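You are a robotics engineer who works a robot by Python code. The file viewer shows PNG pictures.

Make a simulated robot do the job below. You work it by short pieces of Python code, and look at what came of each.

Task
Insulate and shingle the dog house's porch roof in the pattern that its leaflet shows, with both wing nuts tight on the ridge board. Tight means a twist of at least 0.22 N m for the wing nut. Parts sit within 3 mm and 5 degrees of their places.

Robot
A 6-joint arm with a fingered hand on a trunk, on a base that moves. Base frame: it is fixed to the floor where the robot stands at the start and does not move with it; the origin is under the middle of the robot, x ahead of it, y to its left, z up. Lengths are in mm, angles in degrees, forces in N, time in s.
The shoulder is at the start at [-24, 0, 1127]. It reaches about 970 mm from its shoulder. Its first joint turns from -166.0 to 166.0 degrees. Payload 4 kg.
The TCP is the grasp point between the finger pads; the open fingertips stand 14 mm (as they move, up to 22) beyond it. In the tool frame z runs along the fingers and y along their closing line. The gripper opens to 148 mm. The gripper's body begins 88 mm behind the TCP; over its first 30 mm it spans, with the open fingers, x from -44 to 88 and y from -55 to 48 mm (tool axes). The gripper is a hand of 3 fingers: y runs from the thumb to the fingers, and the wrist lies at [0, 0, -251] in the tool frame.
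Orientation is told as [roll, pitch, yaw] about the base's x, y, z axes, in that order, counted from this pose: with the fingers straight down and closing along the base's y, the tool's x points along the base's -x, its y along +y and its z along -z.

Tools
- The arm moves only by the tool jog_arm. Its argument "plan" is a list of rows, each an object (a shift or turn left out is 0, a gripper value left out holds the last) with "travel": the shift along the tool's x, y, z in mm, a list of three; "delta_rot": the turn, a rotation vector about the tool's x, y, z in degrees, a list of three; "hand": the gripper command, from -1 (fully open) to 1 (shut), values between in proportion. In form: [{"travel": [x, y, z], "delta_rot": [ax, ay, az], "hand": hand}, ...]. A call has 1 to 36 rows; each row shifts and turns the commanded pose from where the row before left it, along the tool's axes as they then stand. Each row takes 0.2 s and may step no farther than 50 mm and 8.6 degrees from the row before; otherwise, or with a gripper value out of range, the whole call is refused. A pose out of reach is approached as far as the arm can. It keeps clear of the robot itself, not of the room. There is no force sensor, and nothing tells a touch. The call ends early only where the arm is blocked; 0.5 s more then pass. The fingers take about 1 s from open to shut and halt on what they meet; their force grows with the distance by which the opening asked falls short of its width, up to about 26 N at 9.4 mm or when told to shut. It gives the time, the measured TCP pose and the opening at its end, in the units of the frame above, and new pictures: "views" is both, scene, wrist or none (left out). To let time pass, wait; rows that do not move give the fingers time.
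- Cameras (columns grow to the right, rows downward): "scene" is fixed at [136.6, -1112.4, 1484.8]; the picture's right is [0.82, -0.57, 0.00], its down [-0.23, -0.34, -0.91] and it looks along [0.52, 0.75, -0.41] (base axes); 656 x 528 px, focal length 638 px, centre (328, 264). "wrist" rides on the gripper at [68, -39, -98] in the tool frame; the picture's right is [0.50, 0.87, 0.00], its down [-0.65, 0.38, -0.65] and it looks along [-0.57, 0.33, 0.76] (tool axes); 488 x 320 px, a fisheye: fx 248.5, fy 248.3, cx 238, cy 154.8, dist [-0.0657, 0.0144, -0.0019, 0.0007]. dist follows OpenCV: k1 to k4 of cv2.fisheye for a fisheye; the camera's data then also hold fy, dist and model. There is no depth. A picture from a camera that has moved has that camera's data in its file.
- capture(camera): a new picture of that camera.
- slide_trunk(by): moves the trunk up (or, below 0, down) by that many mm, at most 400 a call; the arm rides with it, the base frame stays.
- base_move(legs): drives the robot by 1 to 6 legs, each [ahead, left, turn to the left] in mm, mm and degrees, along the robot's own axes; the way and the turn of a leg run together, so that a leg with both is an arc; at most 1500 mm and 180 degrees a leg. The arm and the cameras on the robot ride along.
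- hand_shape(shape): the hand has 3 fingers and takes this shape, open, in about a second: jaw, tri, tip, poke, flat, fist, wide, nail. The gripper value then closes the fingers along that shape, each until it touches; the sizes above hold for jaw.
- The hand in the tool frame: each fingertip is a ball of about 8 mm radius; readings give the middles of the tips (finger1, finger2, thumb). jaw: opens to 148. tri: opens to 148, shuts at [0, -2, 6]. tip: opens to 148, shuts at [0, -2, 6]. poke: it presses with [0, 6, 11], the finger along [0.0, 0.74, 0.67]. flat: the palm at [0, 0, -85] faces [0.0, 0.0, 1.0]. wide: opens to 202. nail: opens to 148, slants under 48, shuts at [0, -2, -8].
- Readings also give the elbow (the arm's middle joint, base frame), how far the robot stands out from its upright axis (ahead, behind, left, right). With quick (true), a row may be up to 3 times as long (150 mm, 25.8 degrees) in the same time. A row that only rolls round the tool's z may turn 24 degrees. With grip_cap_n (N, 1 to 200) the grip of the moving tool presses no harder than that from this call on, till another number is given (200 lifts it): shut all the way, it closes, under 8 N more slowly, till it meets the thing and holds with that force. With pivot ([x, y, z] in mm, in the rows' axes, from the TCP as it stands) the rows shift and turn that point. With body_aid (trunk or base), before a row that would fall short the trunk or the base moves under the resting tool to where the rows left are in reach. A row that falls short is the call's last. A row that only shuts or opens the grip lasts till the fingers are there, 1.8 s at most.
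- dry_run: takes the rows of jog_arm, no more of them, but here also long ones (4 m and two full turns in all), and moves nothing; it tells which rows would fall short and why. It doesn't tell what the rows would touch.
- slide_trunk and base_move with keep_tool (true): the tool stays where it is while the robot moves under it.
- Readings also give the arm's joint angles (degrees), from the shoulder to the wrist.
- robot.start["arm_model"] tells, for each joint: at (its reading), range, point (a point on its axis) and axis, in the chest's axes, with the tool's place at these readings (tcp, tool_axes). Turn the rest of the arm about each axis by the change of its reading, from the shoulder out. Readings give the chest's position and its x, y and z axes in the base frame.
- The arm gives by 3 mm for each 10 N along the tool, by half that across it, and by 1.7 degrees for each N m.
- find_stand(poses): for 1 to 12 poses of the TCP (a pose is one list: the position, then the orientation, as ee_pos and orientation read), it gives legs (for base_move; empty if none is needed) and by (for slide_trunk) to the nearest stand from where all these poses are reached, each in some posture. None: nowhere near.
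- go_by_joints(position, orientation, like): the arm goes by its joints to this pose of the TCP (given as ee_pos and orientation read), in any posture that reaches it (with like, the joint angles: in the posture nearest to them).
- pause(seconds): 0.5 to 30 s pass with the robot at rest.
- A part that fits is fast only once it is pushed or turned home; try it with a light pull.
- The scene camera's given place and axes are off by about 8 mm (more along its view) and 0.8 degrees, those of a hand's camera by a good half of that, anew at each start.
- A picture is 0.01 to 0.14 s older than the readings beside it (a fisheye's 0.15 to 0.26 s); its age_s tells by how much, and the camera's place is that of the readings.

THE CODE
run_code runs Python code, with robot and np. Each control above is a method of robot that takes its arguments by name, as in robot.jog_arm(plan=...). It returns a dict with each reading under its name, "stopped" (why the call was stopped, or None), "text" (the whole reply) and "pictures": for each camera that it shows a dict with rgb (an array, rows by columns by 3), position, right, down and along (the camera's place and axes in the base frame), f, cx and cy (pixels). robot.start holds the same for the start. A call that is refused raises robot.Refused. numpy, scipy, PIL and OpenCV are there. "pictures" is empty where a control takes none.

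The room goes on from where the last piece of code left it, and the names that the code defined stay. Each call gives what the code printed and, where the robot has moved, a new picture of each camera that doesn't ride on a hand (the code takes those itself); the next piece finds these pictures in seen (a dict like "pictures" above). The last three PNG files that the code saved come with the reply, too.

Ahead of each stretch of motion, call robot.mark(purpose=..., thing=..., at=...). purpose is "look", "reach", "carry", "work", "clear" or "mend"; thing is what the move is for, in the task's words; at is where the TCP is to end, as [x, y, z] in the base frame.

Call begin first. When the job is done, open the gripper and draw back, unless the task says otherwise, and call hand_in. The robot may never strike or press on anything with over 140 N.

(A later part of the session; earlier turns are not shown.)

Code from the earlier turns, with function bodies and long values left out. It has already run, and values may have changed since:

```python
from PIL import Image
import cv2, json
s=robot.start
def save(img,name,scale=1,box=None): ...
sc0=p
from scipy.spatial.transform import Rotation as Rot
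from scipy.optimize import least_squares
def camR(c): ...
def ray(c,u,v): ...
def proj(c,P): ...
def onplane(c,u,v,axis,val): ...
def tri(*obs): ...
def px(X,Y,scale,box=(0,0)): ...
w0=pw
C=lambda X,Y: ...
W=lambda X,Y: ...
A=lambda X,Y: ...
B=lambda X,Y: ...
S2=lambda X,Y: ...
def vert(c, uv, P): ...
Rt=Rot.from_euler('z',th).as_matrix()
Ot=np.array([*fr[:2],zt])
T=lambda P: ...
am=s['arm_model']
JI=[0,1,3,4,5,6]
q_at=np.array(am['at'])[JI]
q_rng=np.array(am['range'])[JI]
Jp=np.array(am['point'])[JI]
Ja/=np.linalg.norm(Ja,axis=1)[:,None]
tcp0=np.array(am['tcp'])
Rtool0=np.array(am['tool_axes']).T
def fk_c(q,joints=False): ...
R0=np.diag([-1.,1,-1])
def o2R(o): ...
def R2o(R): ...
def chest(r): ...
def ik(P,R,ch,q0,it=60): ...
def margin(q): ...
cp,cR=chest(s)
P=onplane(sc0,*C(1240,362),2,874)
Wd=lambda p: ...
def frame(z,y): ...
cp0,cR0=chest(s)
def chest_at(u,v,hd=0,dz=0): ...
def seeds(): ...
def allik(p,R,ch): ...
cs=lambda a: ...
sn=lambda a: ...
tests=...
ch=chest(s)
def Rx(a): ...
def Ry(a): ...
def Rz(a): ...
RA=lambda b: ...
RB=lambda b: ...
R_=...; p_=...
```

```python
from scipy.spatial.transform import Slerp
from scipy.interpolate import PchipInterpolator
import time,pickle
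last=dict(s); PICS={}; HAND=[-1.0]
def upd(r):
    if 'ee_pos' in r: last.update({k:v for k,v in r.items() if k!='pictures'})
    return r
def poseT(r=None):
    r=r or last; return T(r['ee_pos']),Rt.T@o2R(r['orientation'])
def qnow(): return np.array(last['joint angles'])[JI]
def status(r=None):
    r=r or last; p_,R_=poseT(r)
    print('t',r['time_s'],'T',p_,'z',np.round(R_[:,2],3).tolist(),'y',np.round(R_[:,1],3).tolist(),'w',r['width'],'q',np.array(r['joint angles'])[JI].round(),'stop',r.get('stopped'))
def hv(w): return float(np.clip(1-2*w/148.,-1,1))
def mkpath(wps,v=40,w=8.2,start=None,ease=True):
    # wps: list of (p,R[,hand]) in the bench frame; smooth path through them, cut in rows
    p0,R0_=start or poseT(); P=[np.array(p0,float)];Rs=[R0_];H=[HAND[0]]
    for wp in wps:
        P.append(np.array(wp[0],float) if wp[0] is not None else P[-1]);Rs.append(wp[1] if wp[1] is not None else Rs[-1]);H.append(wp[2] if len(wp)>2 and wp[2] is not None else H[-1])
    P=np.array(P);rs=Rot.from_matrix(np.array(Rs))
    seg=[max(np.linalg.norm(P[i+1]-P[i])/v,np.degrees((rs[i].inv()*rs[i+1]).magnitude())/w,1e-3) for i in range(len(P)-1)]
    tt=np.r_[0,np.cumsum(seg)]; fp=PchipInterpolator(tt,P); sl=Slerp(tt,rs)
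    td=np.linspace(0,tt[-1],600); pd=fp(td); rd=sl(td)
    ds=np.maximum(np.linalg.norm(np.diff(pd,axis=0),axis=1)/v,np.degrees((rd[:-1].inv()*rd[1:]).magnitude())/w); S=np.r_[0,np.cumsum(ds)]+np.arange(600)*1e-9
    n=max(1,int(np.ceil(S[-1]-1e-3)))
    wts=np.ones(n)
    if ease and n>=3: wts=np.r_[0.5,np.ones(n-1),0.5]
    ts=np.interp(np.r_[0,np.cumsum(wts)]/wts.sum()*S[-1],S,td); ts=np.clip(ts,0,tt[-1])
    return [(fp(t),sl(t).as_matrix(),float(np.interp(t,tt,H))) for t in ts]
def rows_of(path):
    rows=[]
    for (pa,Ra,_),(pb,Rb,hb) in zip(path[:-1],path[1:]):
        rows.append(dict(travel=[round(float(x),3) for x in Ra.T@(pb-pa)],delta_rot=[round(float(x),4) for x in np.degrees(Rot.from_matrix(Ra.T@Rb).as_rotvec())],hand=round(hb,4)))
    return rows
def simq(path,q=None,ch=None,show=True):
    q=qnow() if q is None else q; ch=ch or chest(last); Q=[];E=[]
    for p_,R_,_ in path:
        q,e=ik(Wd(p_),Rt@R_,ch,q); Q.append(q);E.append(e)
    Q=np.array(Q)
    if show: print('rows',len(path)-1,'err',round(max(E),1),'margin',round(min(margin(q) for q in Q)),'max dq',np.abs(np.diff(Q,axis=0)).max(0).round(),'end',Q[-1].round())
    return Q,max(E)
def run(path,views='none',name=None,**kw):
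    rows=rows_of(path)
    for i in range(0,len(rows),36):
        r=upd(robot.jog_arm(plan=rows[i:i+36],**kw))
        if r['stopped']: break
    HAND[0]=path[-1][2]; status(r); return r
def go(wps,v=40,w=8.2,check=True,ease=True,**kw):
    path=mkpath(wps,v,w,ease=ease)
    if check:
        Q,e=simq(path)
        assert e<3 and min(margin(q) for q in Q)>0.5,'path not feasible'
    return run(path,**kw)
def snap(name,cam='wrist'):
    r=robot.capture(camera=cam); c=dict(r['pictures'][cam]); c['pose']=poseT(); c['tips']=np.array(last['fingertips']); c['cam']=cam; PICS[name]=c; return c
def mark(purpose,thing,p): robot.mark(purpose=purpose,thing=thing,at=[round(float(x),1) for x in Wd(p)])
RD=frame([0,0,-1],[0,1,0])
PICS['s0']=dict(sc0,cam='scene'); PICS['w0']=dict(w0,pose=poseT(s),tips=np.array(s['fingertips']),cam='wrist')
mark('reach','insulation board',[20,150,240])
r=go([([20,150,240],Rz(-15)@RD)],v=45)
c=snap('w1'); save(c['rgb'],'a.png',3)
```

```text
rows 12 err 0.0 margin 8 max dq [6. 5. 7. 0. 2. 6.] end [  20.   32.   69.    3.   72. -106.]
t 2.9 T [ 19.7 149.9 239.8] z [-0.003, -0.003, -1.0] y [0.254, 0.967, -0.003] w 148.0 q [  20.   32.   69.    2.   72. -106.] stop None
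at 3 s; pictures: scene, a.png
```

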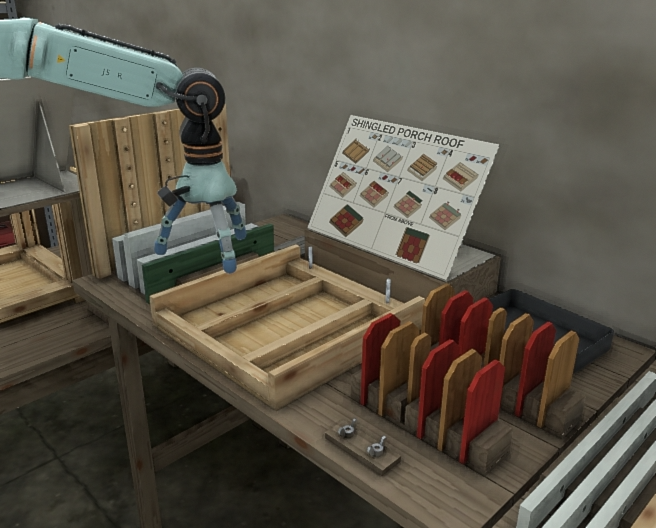

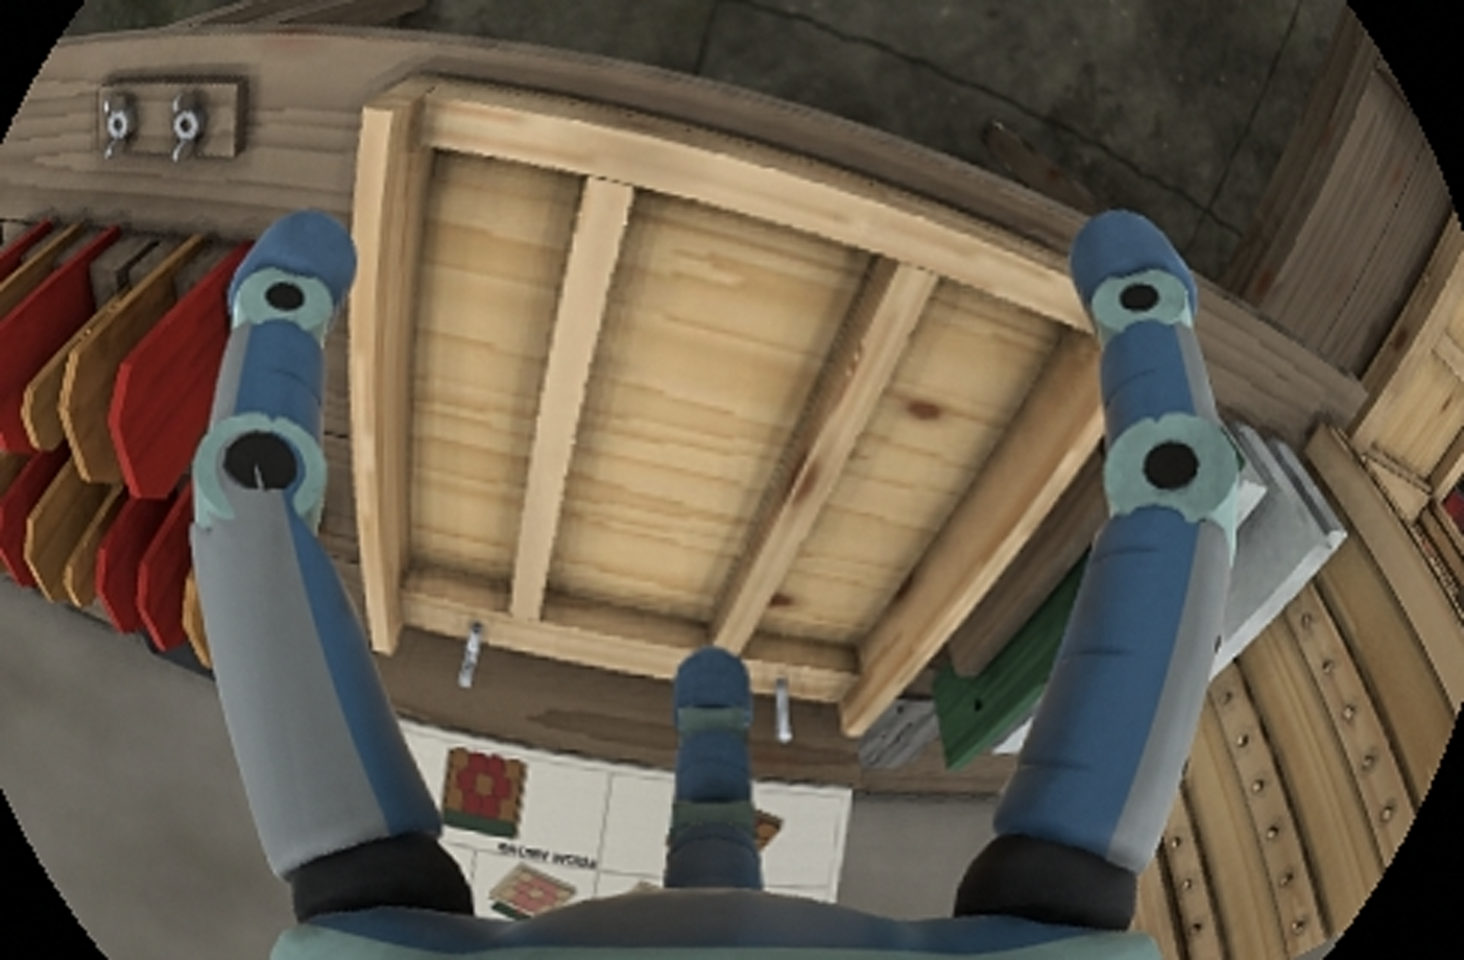

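```python
PICS['s1']=dict(seen['scene'],cam='scene',pose=poseT(),tips=np.array(last['fingertips']))
save(seen['scene']['rgb'],'b.png',7,(130,60,280,290))
mark('reach','insulation board',[0,530,230])
r=go([([0,530,230],Ry(-10)@Rz(-35)@RD)],v=45)
c=snap('w2'); save(c['rgb'],'a.png',3)
c=snap('s2','scene')
```

```text
rows 10 err 0.0 margin 43 max dq [6. 4. 7. 2. 4. 9.] end [-22.  13. 103.  -6.  48. -40.]
t 5.3 T [  3.2 531.1 232.3] z [0.18, -0.005, -0.984] y [0.568, 0.817, 0.1] w 148.0 q [-22.  13. 102.  -7.  48. -39.] stop None
at 5 s; pictures: scene, b.png, a.png
```

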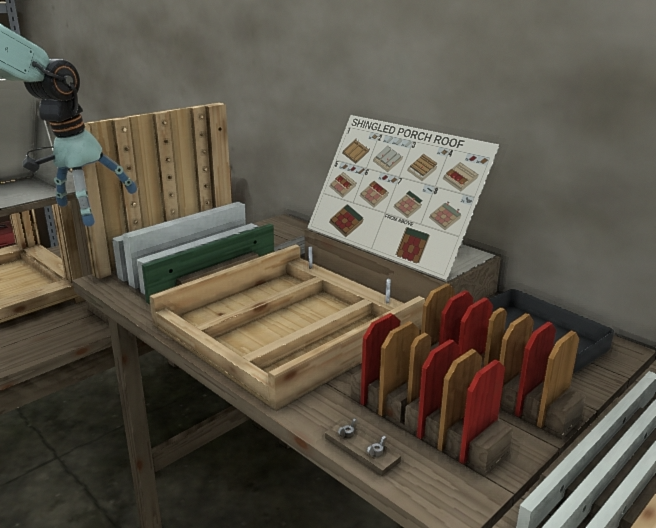

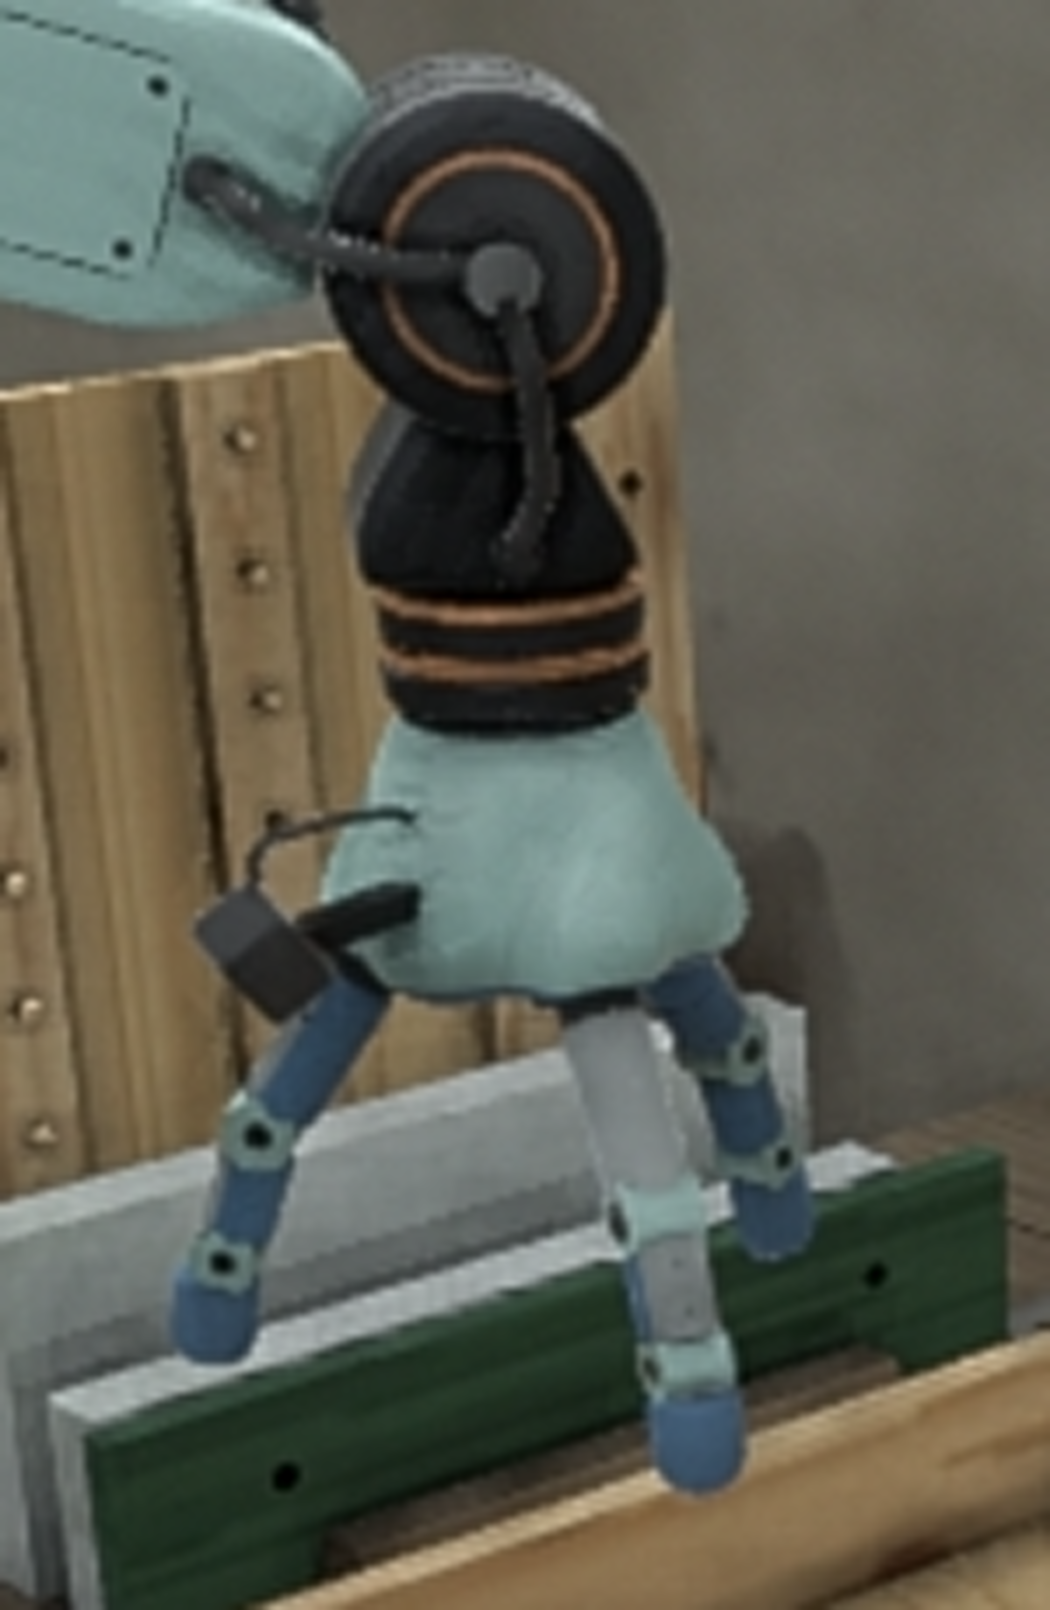

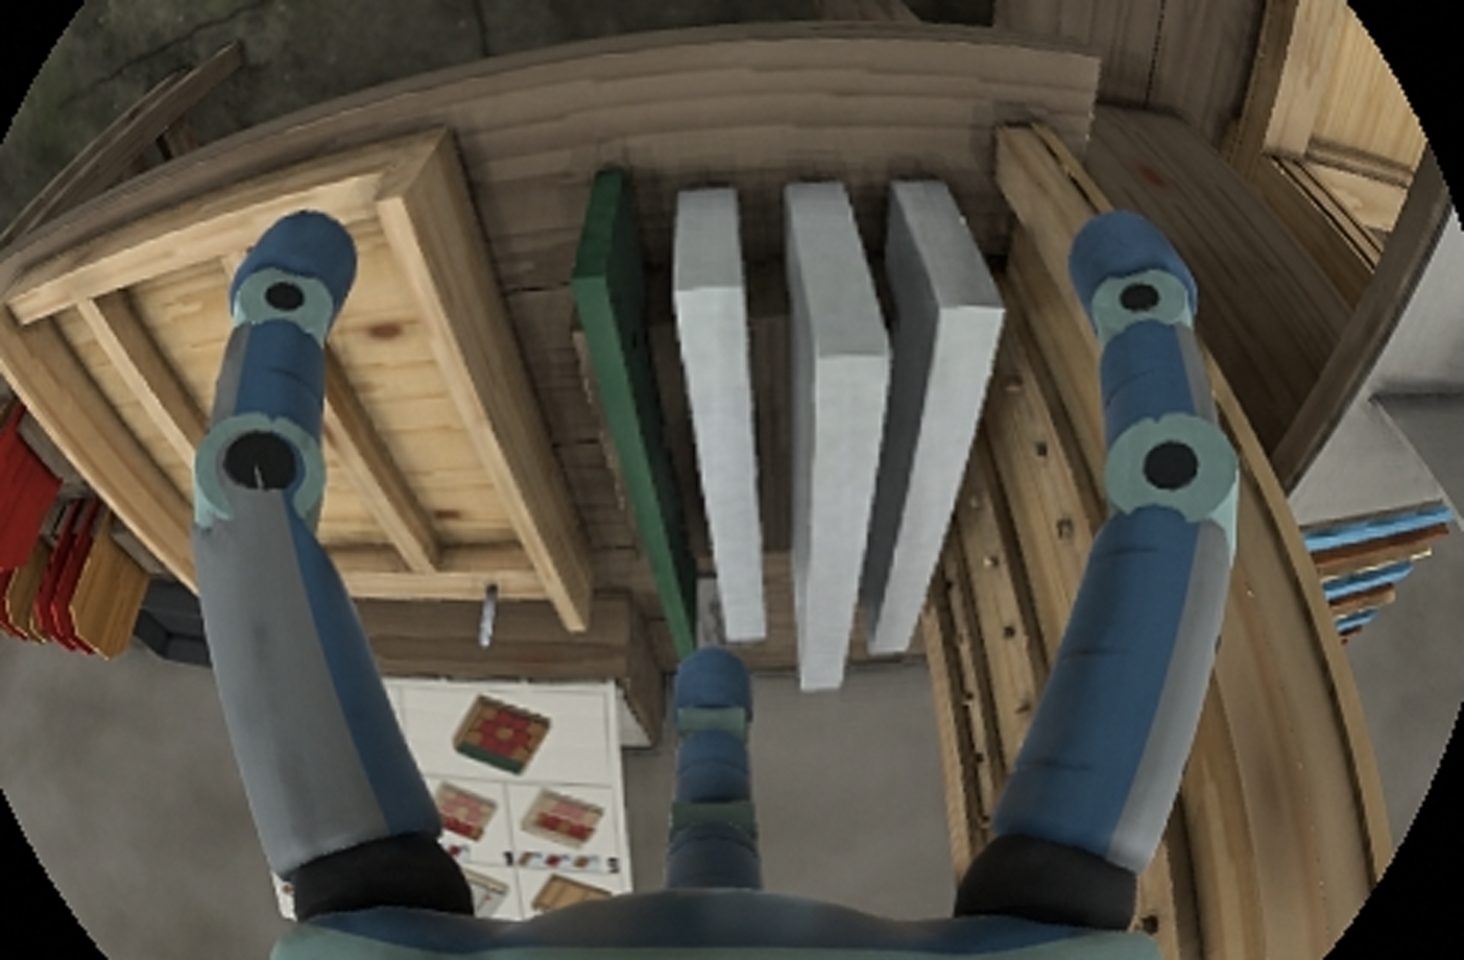

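```python
print(last['chest position'],last['chest axes'],last['trunk travel left (down, up)'],last['robot x, y, heading'],last['stands out'])
PAR=dict(ox=0,oy=0,oz=0,yaw=0,L=393,Wo=392,ts=15,hs=66,hr=39,hf=10,uf=25,ub=347,r2a=97,r2b=118,r1a=248,r1b=267,su=369,sv1=75,sv2=315,sh=94,
 iu=62,iL=325,it=24,i1v=526,i1h=81,i2v=575,i2h=127,i3v=634,i3h=102,gu=48,gL=358,gv=484,gt=12,gh=90,ryaw=0)
for k in('sx','sy','sz','sa','sb','sc','wx','wy','wz','wa','wb','wc'): PAR[k]=0.
PRI=dict(sx=8,sy=8,sz=8,sa=.8,sb=.8,sc=.8,wx=4,wy=4,wz=4,wa=.5,wb=.5,wc=.5)
def camT(name,P=None):
    # camera in the bench frame, with the fitted mounting error
    P=P or PAR; c=PICS[name] if isinstance(name,str) else name; k='s' if c['cam']=='scene' else 'w'
    R=Rt.T@camR(c); pos=T(c['position'])
    if k=='w' and isinstance(name,str) and name+'_a' in P:
        dR=Rot.from_rotvec(np.radians([P[name+'_'+x] for x in 'abc'])).as_matrix(); p0=c['pose'][0]
        pos=p0+dR@(pos-p0)+np.array([P[name+'_'+x] for x in 'xyz']); R=dR@R
    pos=pos+R@np.array([P[k+'x'],P[k+'y'],P[k+'z']]); R=R@Rot.from_rotvec(np.radians([P[k+'a'],P[k+'b'],P[k+'c']])).as_matrix()
    d=dict(c); d.update(position=pos,right=R[:,0],down=R[:,1],along=R[:,2]); return d
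def addpose(name):
    for x in 'xyz': PAR[name+'_'+x]=0.;PRI[name+'_'+x]=.4
    for x in 'abc': PAR[name+'_'+x]=0.;PRI[name+'_'+x]=.12
for n in('w0','w1','w2'): addpose(n)
def F2T(p,P=None):
    P=P or PAR; return np.array(p,float)@Rz(P['yaw']).T+[P['ox'],P['oy'],P['oz']]
def K2T(p,P=None):
    P=P or PAR; c=np.array([220,590,0.]); return F2T((np.array(p,float)-c)@Rz(P['ryaw']).T+c,P)
def ev(e,P): 
    return eval(e,{'F':lambda *a:F2T(a,P),'K':lambda *a:K2T(a,P),'np':np},P)
OBS=[]
def add(n,f,d):
    for e,xy in d.items(): OBS.append((n,compile(e,'','eval'),np.array(f(*xy)),e))
add('w1',W,{'F(0,0,hs)':(364,106),'F(0,ts,hs)':(393,110),'F(L,0,hs)':(374,652),'F(L,ts,hs)':(392,654),'F(L,Wo-ts,hs)':(846,736),'F(L,Wo,hs)':(862,736),'F(uf,r2a,hr)':(586,176),'F(uf,r2b,hr)':(634,186),'F(ub,r2a,hr)':(511,615),'F(ub,r2b,hr)':(541,619),'F(uf,r1a,hr)':(897,262),'F(uf,r1b,hr)':(939,273),'F(uf,ts,hr)':(433,147),'F(su,sv1,hr)':(476,627),'F(su,sv1,sh)':(465,683),'F(su,sv2,hr)':(782,682),'F(su,sv2,sh)':(784,737)})
add('w2',W,{'F(0,Wo-ts,hs)':(378,203),'F(0,Wo,hs)':(401,198),'F(0,Wo,0)':(446,129),'F(L,Wo-ts,hs)':(569,630),'F(L,Wo,hs)':(586,630),'F(su,sv2,hr)':(491,588),'F(su,sv2,sh)':(485,642),
 'K(iu,i1v,i1h)':(676,289),'K(iu,i1v+it,i1h)':(742,288),'K(iu,i1v,0)':(679,191),'K(iu,i1v+it,0)':(736,188),'K(iu+iL,i1v,i1h)':(725,641),'K(iu+iL,i1v+it,i1h)':(766,639),
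 'K(iu,i2v,i2h)':(818,356),'K(iu,i2v+it,i2h)':(888,355),'K(iu,i2v,0)':(785,184),'K(iu,i2v+it,0)':(842,182),'K(iu+iL,i2v,i2h)':(802,689),'K(iu+iL,i2v+it,i2h)':(842,688),
 'K(iu,i3v,i3h)':(941,306),'K(iu,i3v+it,i3h)':(1003,308),'K(iu,i3v,0)':(891,182),'K(iu,i3v+it,0)':(943,181),'K(iu+iL,i3v,i3h)':(871,654),'K(iu+iL,i3v+it,i3h)':(907,651),
 'K(gu,gv,gh)':(573,279),'K(gu,gv+gt,gh)':(606,277),'K(gu,gv,0)':(597,172),'K(gu,gv+gt,0)':(622,171),'F(ub,r1b,hr)':(437,570),'F(uf,r2a,hr)':(74,303)})
add('s0',C,{'F(0,0,0)':(680,900),'F(0,0,hs)':(672,732),'F(0,ts,hs)':(641,711),'F(L,0,hs)':(1424,343),'F(L,ts,hs)':(1397,330),'F(0,Wo,hs)':(50,329),'F(0,Wo-ts,hs)':(70,340),'F(L,Wo,hs)':(778,72),'F(L,Wo-ts,hs)':(798,82),'F(uf,r1a,hr)':(312,500),'F(ub,r1a,hr)':(915,250),'F(uf,r2a,hr)':(552,657),'F(ub,r2a,hr)':(1162,363),'F(ub,r1a,hf)':(915,308),'F(su,sv1,hr)':(1240,358),'F(su,sv1,sh)':(1243,247),'F(su,sv2,hr)':(852,188),'F(su,sv2,sh)':(850,87)})
add('s0',A,{'K(iu,i3v,0)':(372,1148),'K(iu,i3v,i3h)':(340,908),'K(iu,i2v,0)':(445,1195),'K(iu,i2v,i2h)':(410,885),'K(iu,i1v,i1h)':(495,1037),'K(gu,gv,gh)':(513,1058),'K(gu+gL,gv,gh)':(1283,815),'K(iu+iL,i2v,i2h)':(1110,686),'K(iu+iL,i1v,i1h)':(1188,820)})
W6=lambda X,Y:px(X,Y,6,(100,150))
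add('w0',W6,{'F(0,0,hs)':(422,243),'F(0,ts,hs)':(462,250),'F(L,0,hs)':(338,600),'F(su,sv1,hr)':(462,575),'F(su,sv1,sh)':(457,643),'F(uf,r2a,hr)':(630,275),'F(uf,r2b,hr)':(675,285),'F(ub,r2a,hr)':(505,568),'F(ub,r2b,hr)':(540,575),'K(iu+iL,i2v,i2h)':(1123,792),'K(gu+gL,gv,gh)':(1000,750)})
TIPOBS=[]
def tipT(n,i): p_,R_=PICS[n]['pose']; return p_+R_@PICS[n]['tips'][i]
S1=lambda X,Y:px(X,Y,7,(130,60))
TIPOBS+=[('s1',0,S1(213,1322)),('s1',2,S1(697,1447)),('s1',1,S1(772,1218))]
def fit(keys,resf,loss='soft_l1',show=True,f_scale=1.0):
    x0=np.array([PAR[k] for k in keys],float)
    def f(x):
        P=dict(PAR);P.update(zip(keys,x))
        return np.r_[resf(P),[P[k]/PRI[k] for k in keys if k in PRI],(x-x0)/200]
    o=least_squares(f,x0,loss=loss,f_scale=f_scale); PAR.update(zip(keys,map(float,o.x)))
    sd=np.sqrt(np.diag(np.linalg.pinv(o.jac.T@o.jac)))
    if show: print(' '.join(f'{k}={v:.2f}±{e:.2f}' for k,v,e in zip(keys,o.x,sd) if '_' not in k))
    return o
def res_pts(P):
    cams={n:camT(n,P) for n in {o[0] for o in OBS}|{o[0] for o in TIPOBS}}
    r=[(proj(cams[n],ev(e,P))[0]-uv)/0.5 for n,e,uv,_ in OBS]+[(proj(cams[n],tipT(n,i))[0]-uv)/0.5 for n,i,uv in TIPOBS]
    return np.concatenate(r)
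o=fit(list(PAR),res_pts)
r_=res_pts(PAR).reshape(-1,2)*.5; print('rms',r_.std())
for ob,e in zip(OBS+TIPOBS,r_):
    if np.abs(e).max()>1: print(ob[0],ob[-1],e)
for n in('w1',):
    print(proj(camT(n),[tipT(n,i) for i in range(3)])*3+1)
print(proj(camT('s2'),[tipT('s2',i) for i in range(3)]))
save(PICS['s2']['rgb'],'a.png',8,(10,110,160,240))
```

```text
[-53.1, 0.2, 1131.0] [[0.9914, 0.0, -0.1307], [0.0, 1.0, 0.0], [0.1307, 0.0, 0.9914]] [-276.0, 40.0] [-2.2, -0.4, -0.1] [559.0, 277.0, 357.0, 260.0]
ox=26.88±1.70 oy=0.51±2.42 oz=-13.12±1.79 yaw=-1.02±0.19 L=401.47±1.65 Wo=398.01±1.38 ts=15.17±0.70 hs=63.76±1.36 hr=33.42±1.40 hf=3.94±1.90 uf=25.70±0.67 ub=353.97±1.76 r2a=100.46±0.81 r2b=123.05±0.96 r1a=251.69±1.33 r1b=275.49±1.41 su=378.63±1.71 sv1=78.58±1.00 sv2=319.29±1.34 sh=85.77±1.50 iu=51.30±1.09 iL=329.76±2.03 it=27.63±0.49 i1v=513.17±1.51 i1h=84.22±1.11 i2v=566.32±1.66 i2h=128.98±1.04 i3v=620.08±1.84 i3h=103.62±1.03 gu=35.41±1.12 gL=362.48±2.37 gv=473.90±1.44 gt=13.06±1.09 gh=91.11±1.26 ryaw=0.81±0.18 sx=-4.05±4.10 sy=-3.49±2.16 sz=3.28±4.81 sa=-0.37±0.11 sb=1.29±0.21 sc=-0.11±0.13 wx=0.25±2.25 wy=-1.73±1.45 wz=-7.07±2.87 wa=-0.26±0.14 wb=0.11±0.16 wc=-0.08±0.17
rms 0.6946628156797854
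w1 F(uf,ts,hr) [-6.6 -0.7]
w2 F(0,Wo-ts,hs) [-1.7 -0.2]
w2 K(iu+iL,i1v,i1h) [ 1.4 -0.3]
s0 F(0,0,0) [-0.1 -2.3]
s0 F(0,Wo-ts,hs) [-1.  0.]
s0 K(gu,gv,gh) [-0.1  1.1]
s1 (239.85714285714286, 233.57142857142858) [-1.2 -0.5]
[[1111.5  248.4]
 [ 711.9  676.5]
 [ 296.8  250.8]]
[[ 59.9 199.9]
 [128.6 187.1]
 [ 86.4 219.4]]
at 5 s; pictures: a.png
```

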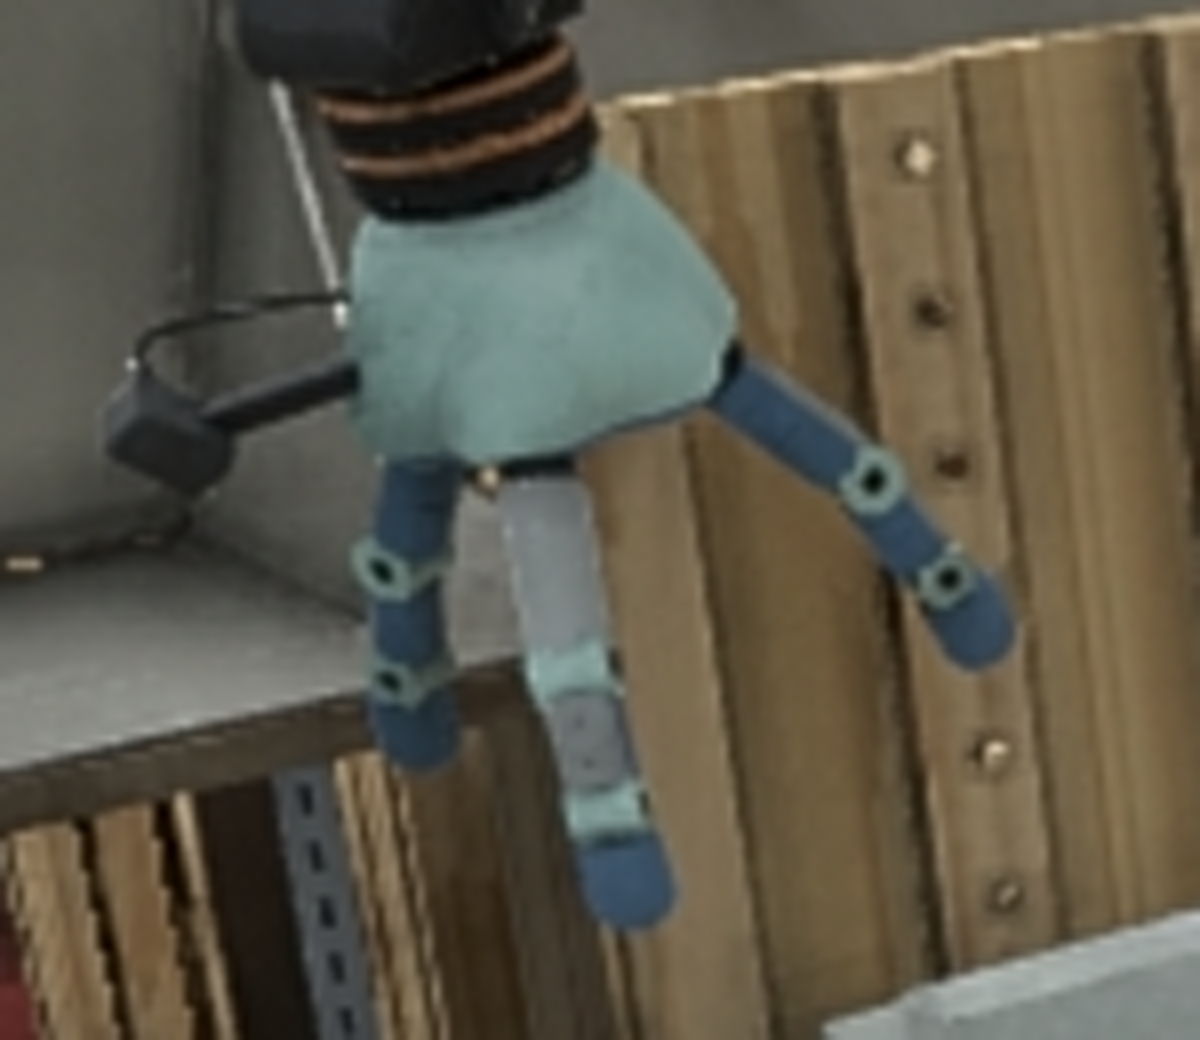

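```python
def enh(img,box,scale):
    im=img[box[1]:box[3],box[0]:box[2]].astype(np.float32); lo,hi=np.percentile(im,1),np.percentile(im,99.7)
    im=np.clip((im-lo)/(hi-lo),0,1)*255
    return cv2.resize(im,None,fx=scale,fy=scale,interpolation=cv2.INTER_CUBIC).clip(0,255).astype(np.uint8)
def sv(img,name): Image.fromarray(img).save(name)
sv(np.hstack([enh(PICS['w1']['rgb'],(110,20,190,120),9),enh(PICS['w1']['rgb'],(110,130,190,230),9)]),'a.png')
sv(np.hstack([enh(PICS['w2']['rgb'],(95,35,175,135),9),enh(PICS['w2']['rgb'],(125,120,205,220),9)]),'b.png')
sv(np.hstack([enh(sc0['rgb'],(140,270,220,350),9),enh(sc0['rgb'],(250,235,330,315),9)]),'c.png')
```

```text
at 5 s; pictures: a.png, b.png, c.png
```

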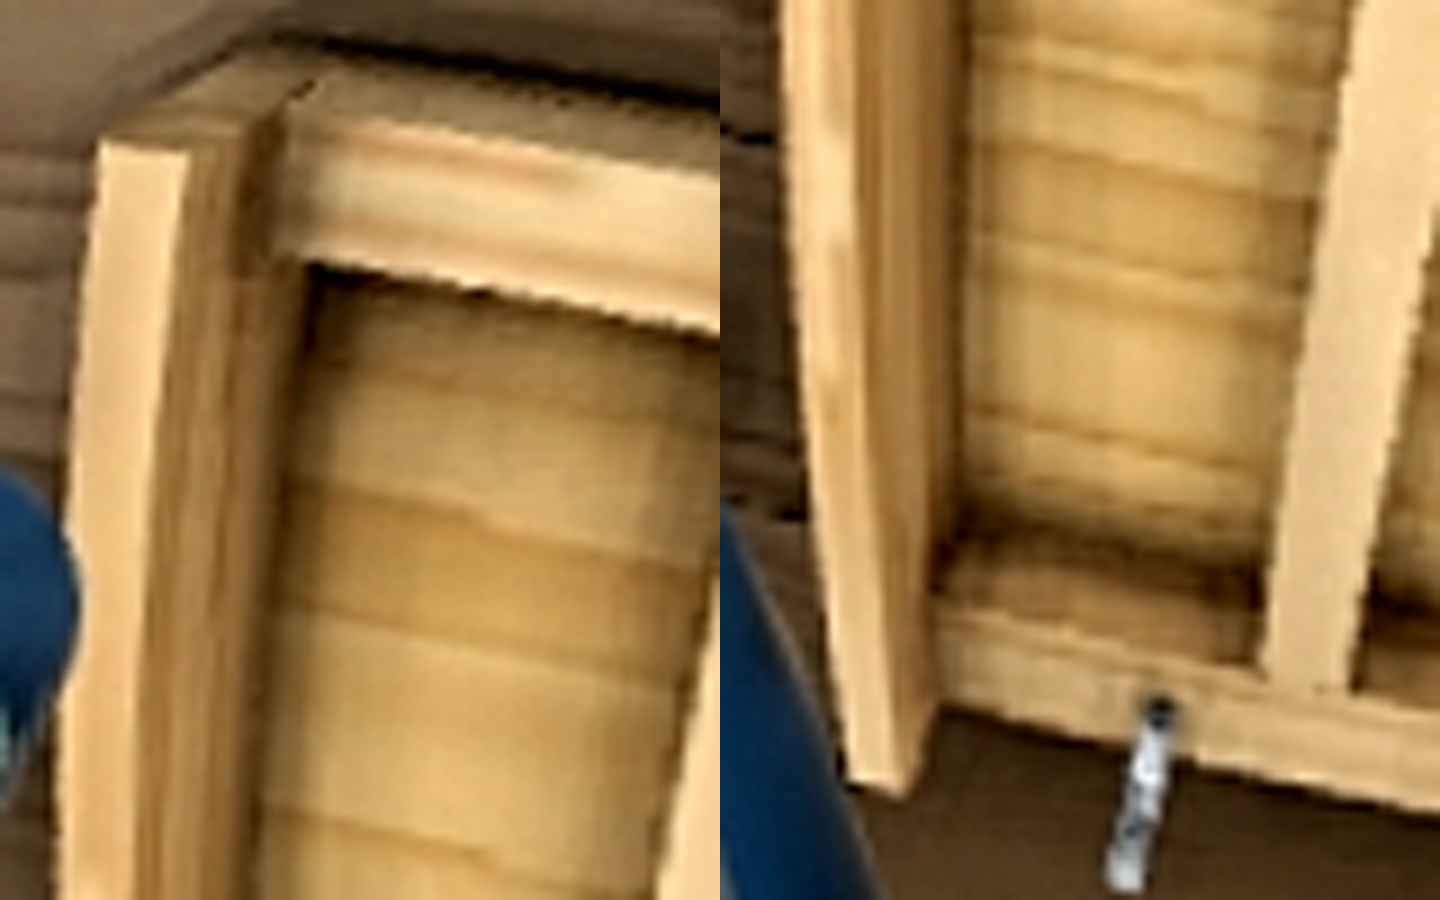

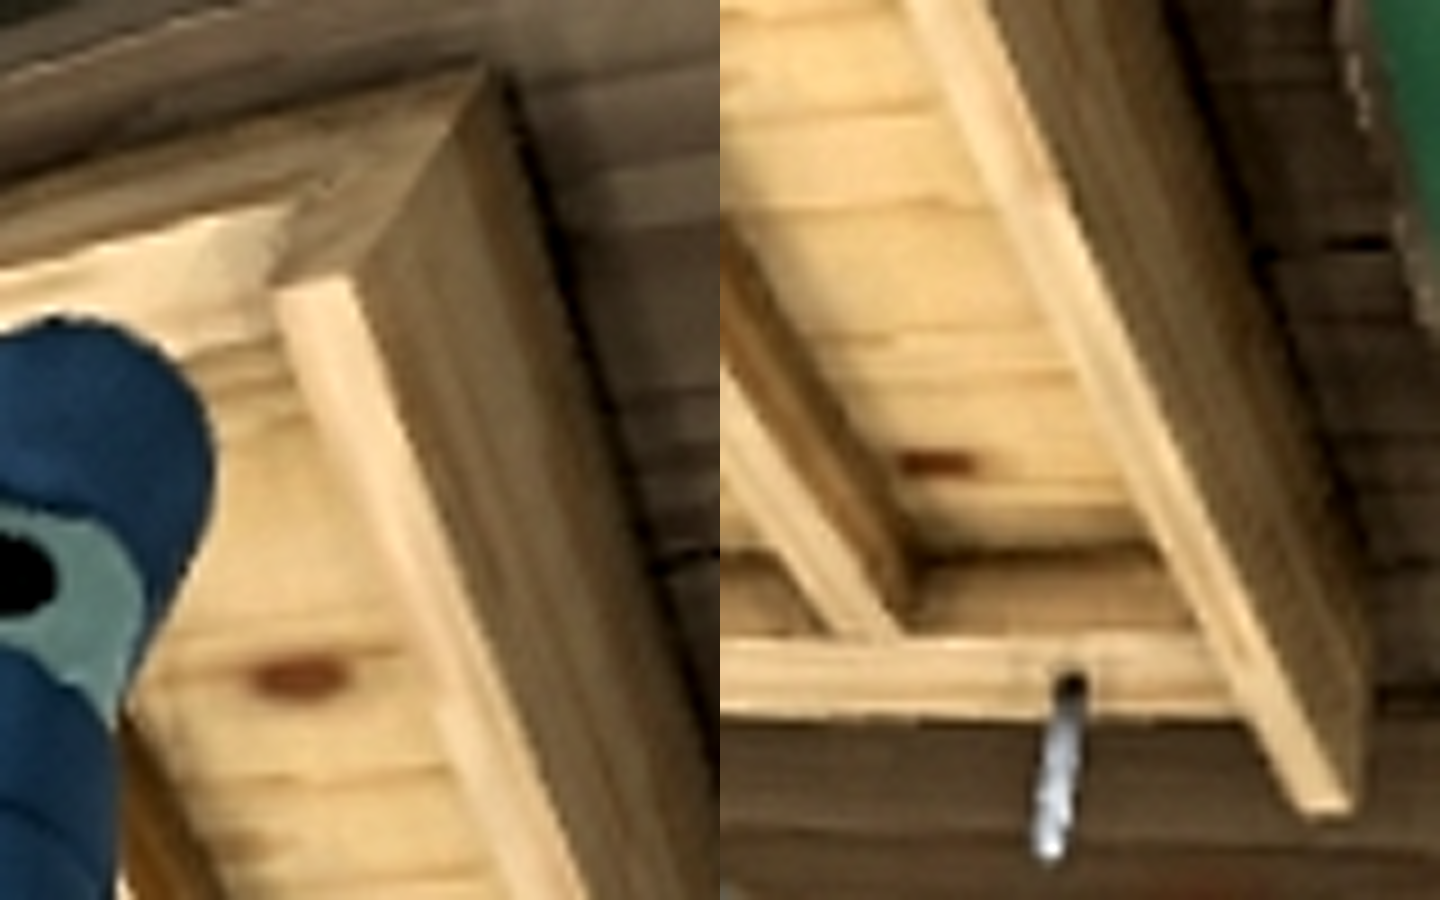

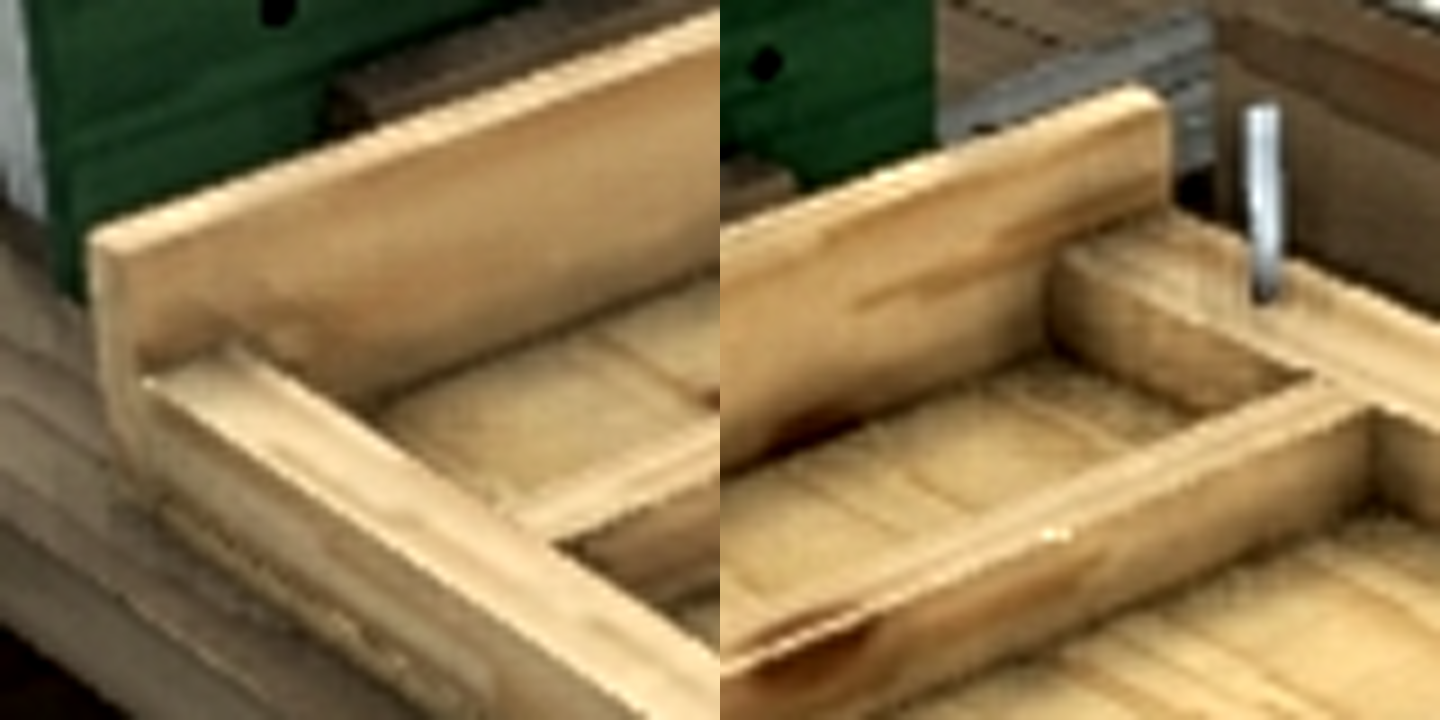

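```python
from scipy.ndimage import map_coordinates, gaussian_filter
OBS=[o for o in OBS if o[3]!='F(uf,ts,hr)']
S2b=lambda X,Y:px(X,Y,8,(10,110))
TIPOBS+=[('s2',0,S2b(414,728)),('s2',1,S2b(975,628)),('s2',2,S2b(631,886)),('w1',0,W(1118,259)),('w1',2,W(308,259)),('w1',1,W(712,684))]
# boxes: name -> function(P) giving (transform, lo, hi)
def boxes0(P):
    g=P; F=lambda p:F2T(p,P); K=lambda p:K2T(p,P); b={}
    b['sideR']=(F,(0,0,0),(g['L'],g['ts'],g['hs'])); b['sideL']=(F,(0,g['Wo']-g['ts'],0),(g['L'],g['Wo'],g['hs']))
    b['railF']=(F,(0,g['ts'],0),(g['uf'],g['Wo']-g['ts'],g['hr'])); b['railB']=(F,(g['ub'],g['ts'],0),(g['L'],g['Wo']-g['ts'],g['hr']))
    b['raf2']=(F,(g['uf'],g['r2a'],0),(g['ub'],g['r2b'],g['hr'])); b['raf1']=(F,(g['uf'],g['r1a'],0),(g['ub'],g['r1b'],g['hr']))
    for i in '123': b['ins'+i]=(K,(g['iu'],g['i'+i+'v'],0),(g['iu']+g['iL'],g['i'+i+'v']+g['it'],g['i'+i+'h']))
    b['ridge']=(K,(g['gu'],g['gv'],0),(g['gu']+g['gL'],g['gv']+g['gt'],g['gh']))
    return b
def affine(f):
    o=f([0,0,0.]); return np.array([f(e)-o for e in np.eye(3)]).T,o
def occluded(cpos,pts,bxs,eps=0.6):
    occ=np.zeros(len(pts),bool)
    for f,lo,hi in bxs:
        M,o=affine(f); a=(cpos-o)@M; d=(pts-o)@M-a; d[np.abs(d)<1e-9]=1e-9
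        t1=(np.array(lo)+eps-a)/d; t2=(np.array(hi)-eps-a)/d
        tn=np.minimum(t1,t2).max(1); tf=np.maximum(t1,t2).min(1); occ|=(tn<tf)&(tn<1)&(tf>0)
    return occ
def handmask(n,rad=15):
    c=camT(n); m=np.zeros(c['rgb'].shape[:2],np.uint8)
    if 'pose' not in c: return m
    p_,R_=c['pose']
    for tp in c['tips']:
        e=np.r_[tp[:2]/np.linalg.norm(tp[:2]),0]; root=e*36+[0,0,-90]
        for t in np.linspace(0,1,25):
            q=root*(1-t)+tp*t+e*4*t*(1-t)*(5+(82-np.linalg.norm(tp[:2]))*0.15); Q=p_+R_@q; uv=proj(c,Q)[0]
            cv2.circle(m,(int(uv[0]),int(uv[1])),int(c['f']*(rad-4*t)/np.linalg.norm(Q-c['position']))+1,1,-1)
    if c['cam']=='wrist':
        m[285:,70:410]=1; yy,xx=np.mgrid[:320,:488]; m[np.hypot(xx-238,yy-155)>252]=1
    else:
        for z in range(-260,-80,10):
            Q=p_+R_@[0,0,z]; uv=proj(c,Q)[0]; cv2.circle(m,(int(uv[0]),int(uv[1])),int(c['f']*65/np.linalg.norm(Q-c['position'])),1,-1)
    return m
def box_edges(which):
    # 'u00': edge along u at lo v, lo h ; 'v11': along v at hi u, hi h ; 'h10': along h at hi u, lo v
    ax='uvh'.index(which[0]); oth=[i for i in range(3) if i!=ax]; a=np.zeros(3); a[oth]=[int(which[1]),int(which[2])]; b=a.copy(); b[ax]=1; return a,b
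def edge_find(c,mask,P3,D3,rng=2.0,thr=6,sig=0.6):
    uv=proj(c,P3); tg=proj(c,P3+D3*0.5)-uv; tg/=np.linalg.norm(tg,axis=1)[:,None]+1e-12; nr=np.c_[-tg[:,1],tg[:,0]]
    H_,W_=mask.shape; ok=(uv[:,0]>4)&(uv[:,0]<W_-5)&(uv[:,1]>4)&(uv[:,1]<H_-5)
    ok[ok]&=mask[uv[ok,1].round().astype(int),uv[ok,0].round().astype(int)]==0
    im=gaussian_filter(c['rgb'].astype(float),(sig,sig,0)); ss=np.arange(-rng-.75,rng+.76,0.25)
    prof=0
    for a in(-1.5,-.75,0,.75,1.5):
        q=uv[:,None,:]+ss[None,:,None]*nr[:,None,:]+a*tg[:,None,:]
        prof=prof+np.stack([map_coordinates(im[...,k],[q[...,1],q[...,0]],order=3,prefilter=False,mode='nearest') for k in range(3)],-1)/5
    g=np.linalg.norm(prof[:,4:]-prof[:,:-4],axis=-1); sm=ss[2:-2]; j=g.argmax(1); ok&=(j>0)&(j<len(sm)-1); j=np.clip(j,1,len(sm)-2); i=np.arange(len(j))
    den=g[i,j-1]-2*g[i,j]+g[i,j+1]; off=sm[j]+0.25*0.5*(g[i,j-1]-g[i,j+1])/np.where(np.abs(den)<1e-9,-1,den); ok&=g[i,j]>thr
    return ok,uv+off[:,None]*nr,nr
def collect(n,boxf,edges,rng=2.0,step=4,extra=(),thr=6,mask=None):
    c=camT(n); bx=boxf(PAR); mask=handmask(n) if mask is None else mask; out=[]
    for nm,ws in edges.items():
        f,lo,hi=bx[nm]; lo=np.array(lo,float);hi=np.array(hi,float)
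        for w_ in ws.split():
            a,b=box_edges(w_); pa,pb=f(lo+a*(hi-lo)),f(lo+b*(hi-lo)); Lp=np.linalg.norm(np.diff(proj(c,pa+np.linspace(0,1,6)[:,None]*(pb-pa)),axis=0),axis=1).sum()
            if Lp<7: continue
            t=np.linspace(3/Lp,1-3/Lp,max(2,int(Lp/step))); P3=pa+t[:,None]*(pb-pa); D=(pb-pa)/np.linalg.norm(pb-pa)
            ok,uv,nr=edge_find(c,mask,P3,np.tile(D,(len(t),1)),rng,thr); ok&=~occluded(c['position'],P3,list(bx.values())+list(extra))
            if ok.sum()>=2: out.append((n,boxf,nm,a+t[ok,None]*(b-a),uv[ok],nr[ok],w_))
    return out
def res_edges(P,E,each=False):
    cams={};bxs={};r=[]
    for n,boxf,nm,fr_,uv,nr,w_ in E:
        if n not in cams: cams[n]=camT(n,P)
        if boxf not in bxs: bxs[boxf]=boxf(P)
        f,lo,hi=bxs[boxf][nm]; lo=np.array(lo,float); d=((proj(cams[n],f(lo+fr_*(np.array(hi)-lo)))-uv)*nr).sum(1)
        r.append(d if each else d/(0.25*np.sqrt(max(1,len(d)/6))))
    return r if each else np.concatenate(r)
def overlay(n,boxf=None,E=(),scale=3,box=None,pts=(),names=None,en=False):
    c=camT(n); H_,W_=c['rgb'].shape[:2]; box=box or (0,0,W_,H_)
    im=enh(c['rgb'],box,scale) if en else cv2.resize(c['rgb'][box[1]:box[3],box[0]:box[2]],None,fx=scale,fy=scale,interpolation=cv2.INTER_CUBIC)
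    tr=lambda uv:(((uv-box[:2])+.5)*scale-.5)
    if boxf:
        bx=boxf(PAR)
        for nm,(f,lo,hi) in bx.items():
            if names and nm not in names: continue
            lo=np.array(lo,float);hi=np.array(hi,float)
            for w_ in [a+b for a in 'uvh' for b in('00','01','10','11')]:
                a,b=box_edges(w_); pa,pb=f(lo+a*(hi-lo)),f(lo+b*(hi-lo)); P3=pa+np.linspace(0,1,max(3,int(np.linalg.norm(pb-pa)/5)))[:,None]*(pb-pa)
                for q in tr(proj(c,P3[~occluded(c['position'],P3,bx.values())].reshape(-1,3))):
                    if np.abs(q).max()<1e4: cv2.circle(im,(int(round(q[0])),int(round(q[1]))),1,(0,255,255),-1)
    for e in E:
        if e[0]==n:
            for q in tr(e[4]): cv2.circle(im,(int(round(q[0])),int(round(q[1]))),1,(255,0,255),-1)
    for q in (tr(proj(c,np.array(pts))) if len(pts) else []): cv2.drawMarker(im,(int(round(q[0])),int(round(q[1]))),(0,255,0),cv2.MARKER_CROSS,9,1)
    return im
fit(list(PAR),res_pts,show=False)
top='u01 u11 v01 v11'; ED0=dict(sideR=top+' h00 h10',sideL=top+' h01 h11',railF='v01 v11',railB='v01 v11',raf1='u01 u11',raf2='u01 u11',ins1=top+' h00 h01 h10',ins2=top+' h00 h01 h10',ins3=top+' h00 h01',ridge='u01 u11 h00 h01 h10')
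shocc=[(lambda p:np.array(p,float),(125,-350,-13),(400,-90,120))]
for rng in(2.0,1.25):
    E0=sum([collect(n,boxes0,ED0,rng,extra=shocc) for n in('w0','w1','w2','s0')],[])
    fit(list(PAR),lambda P:np.r_[res_pts(P)*0.6,res_edges(P,E0)])
print([(e[0],e[2],e[6],round(d.mean(),2)) for e,d in zip(E0,res_edges(PAR,E0,True)) if abs(d.mean())>0.35])
sv(overlay('w1',boxes0),'a.png'); sv(overlay('w2',boxes0),'b.png'); sv(overlay('s0',boxes0,scale=4,box=(90,180,450,420)),'c.png')
```

```text
ox=26.80±0.55 oy=-2.07±0.71 oz=-11.36±1.20 yaw=-0.85±0.08 L=403.45±0.71 Wo=399.81±0.49 ts=14.97±0.16 hs=61.36±0.93 hr=29.69±0.93 hf=-0.29±2.36 uf=25.13±0.16 ub=357.07±0.63 r2a=102.17±0.23 r2b=124.36±0.25 r1a=255.02±0.38 r1b=277.17±0.40 su=381.32±1.46 sv1=79.62±1.15 sv2=321.83±1.27 sh=83.00±1.51 iu=50.09±0.28 iL=329.79±0.64 it=28.88±0.11 i1v=513.92±0.60 i1h=83.05±0.90 i2v=567.43±0.68 i2h=128.76±0.91 i3v=620.99±0.76 i3h=103.25±0.90 gu=33.05±0.30 gL=363.74±0.73 gv=475.48±0.56 gt=14.12±0.18 gh=93.18±0.93 ryaw=0.79±0.04 sx=7.90±1.78 sy=-3.39±1.06 sz=-7.36±1.82 sa=-0.38±0.04 sb=0.84±0.09 sc=-0.04±0.05 wx=-1.43±0.80 wy=-3.49±0.56 wz=-8.26±0.89 wa=-0.35±0.08 wb=0.27±0.10 wc=-0.14±0.10
ox=26.83±0.55 oy=-2.15±0.71 oz=-11.32±1.19 yaw=-0.83±0.08 L=403.44±0.71 Wo=399.85±0.50 ts=15.12±0.16 hs=61.41±0.92 hr=29.74±0.93 hf=-0.21±2.35 uf=25.15±0.16 ub=357.06±0.63 r2a=102.23±0.23 r2b=124.42±0.25 r1a=255.05±0.38 r1b=277.14±0.40 su=381.30±1.46 sv1=79.70±1.15 sv2=321.85±1.27 sh=83.06±1.51 iu=50.17±0.27 iL=329.71±0.64 it=28.86±0.11 i1v=513.93±0.60 i1h=83.15±0.90 i2v=567.45±0.68 i2h=128.77±0.90 i3v=620.98±0.76 i3h=103.25±0.90 gu=33.22±0.30 gL=363.52±0.73 gv=475.46±0.56 gt=14.13±0.18 gh=93.21±0.93 ryaw=0.78±0.04 sx=8.34±1.78 sy=-3.29±1.05 sz=-7.06±1.83 sa=-0.38±0.04 sb=0.82±0.09 sc=-0.05±0.05 wx=-1.39±0.80 wy=-3.50±0.57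 wz=-8.31±0.89 wa=-0.35±0.09 wb=0.27±0.10 wc=-0.16±0.10
[('w0', 'sideR', 'h00', np.float64(-0.5)), ('w0', 'raf1', 'u11', np.float64(-0.8)), ('w0', 'ins2', 'u11', np.float64(0.65)), ('w0', 'ridge', 'u11', np.float64(-0.41)), ('s0', 'ridge', 'u11', np.float64(0.47)), ('s0', 'ridge', 'h00', np.float64(-0.52))]
at 5 s; pictures: a.png, b.png, c.png
```

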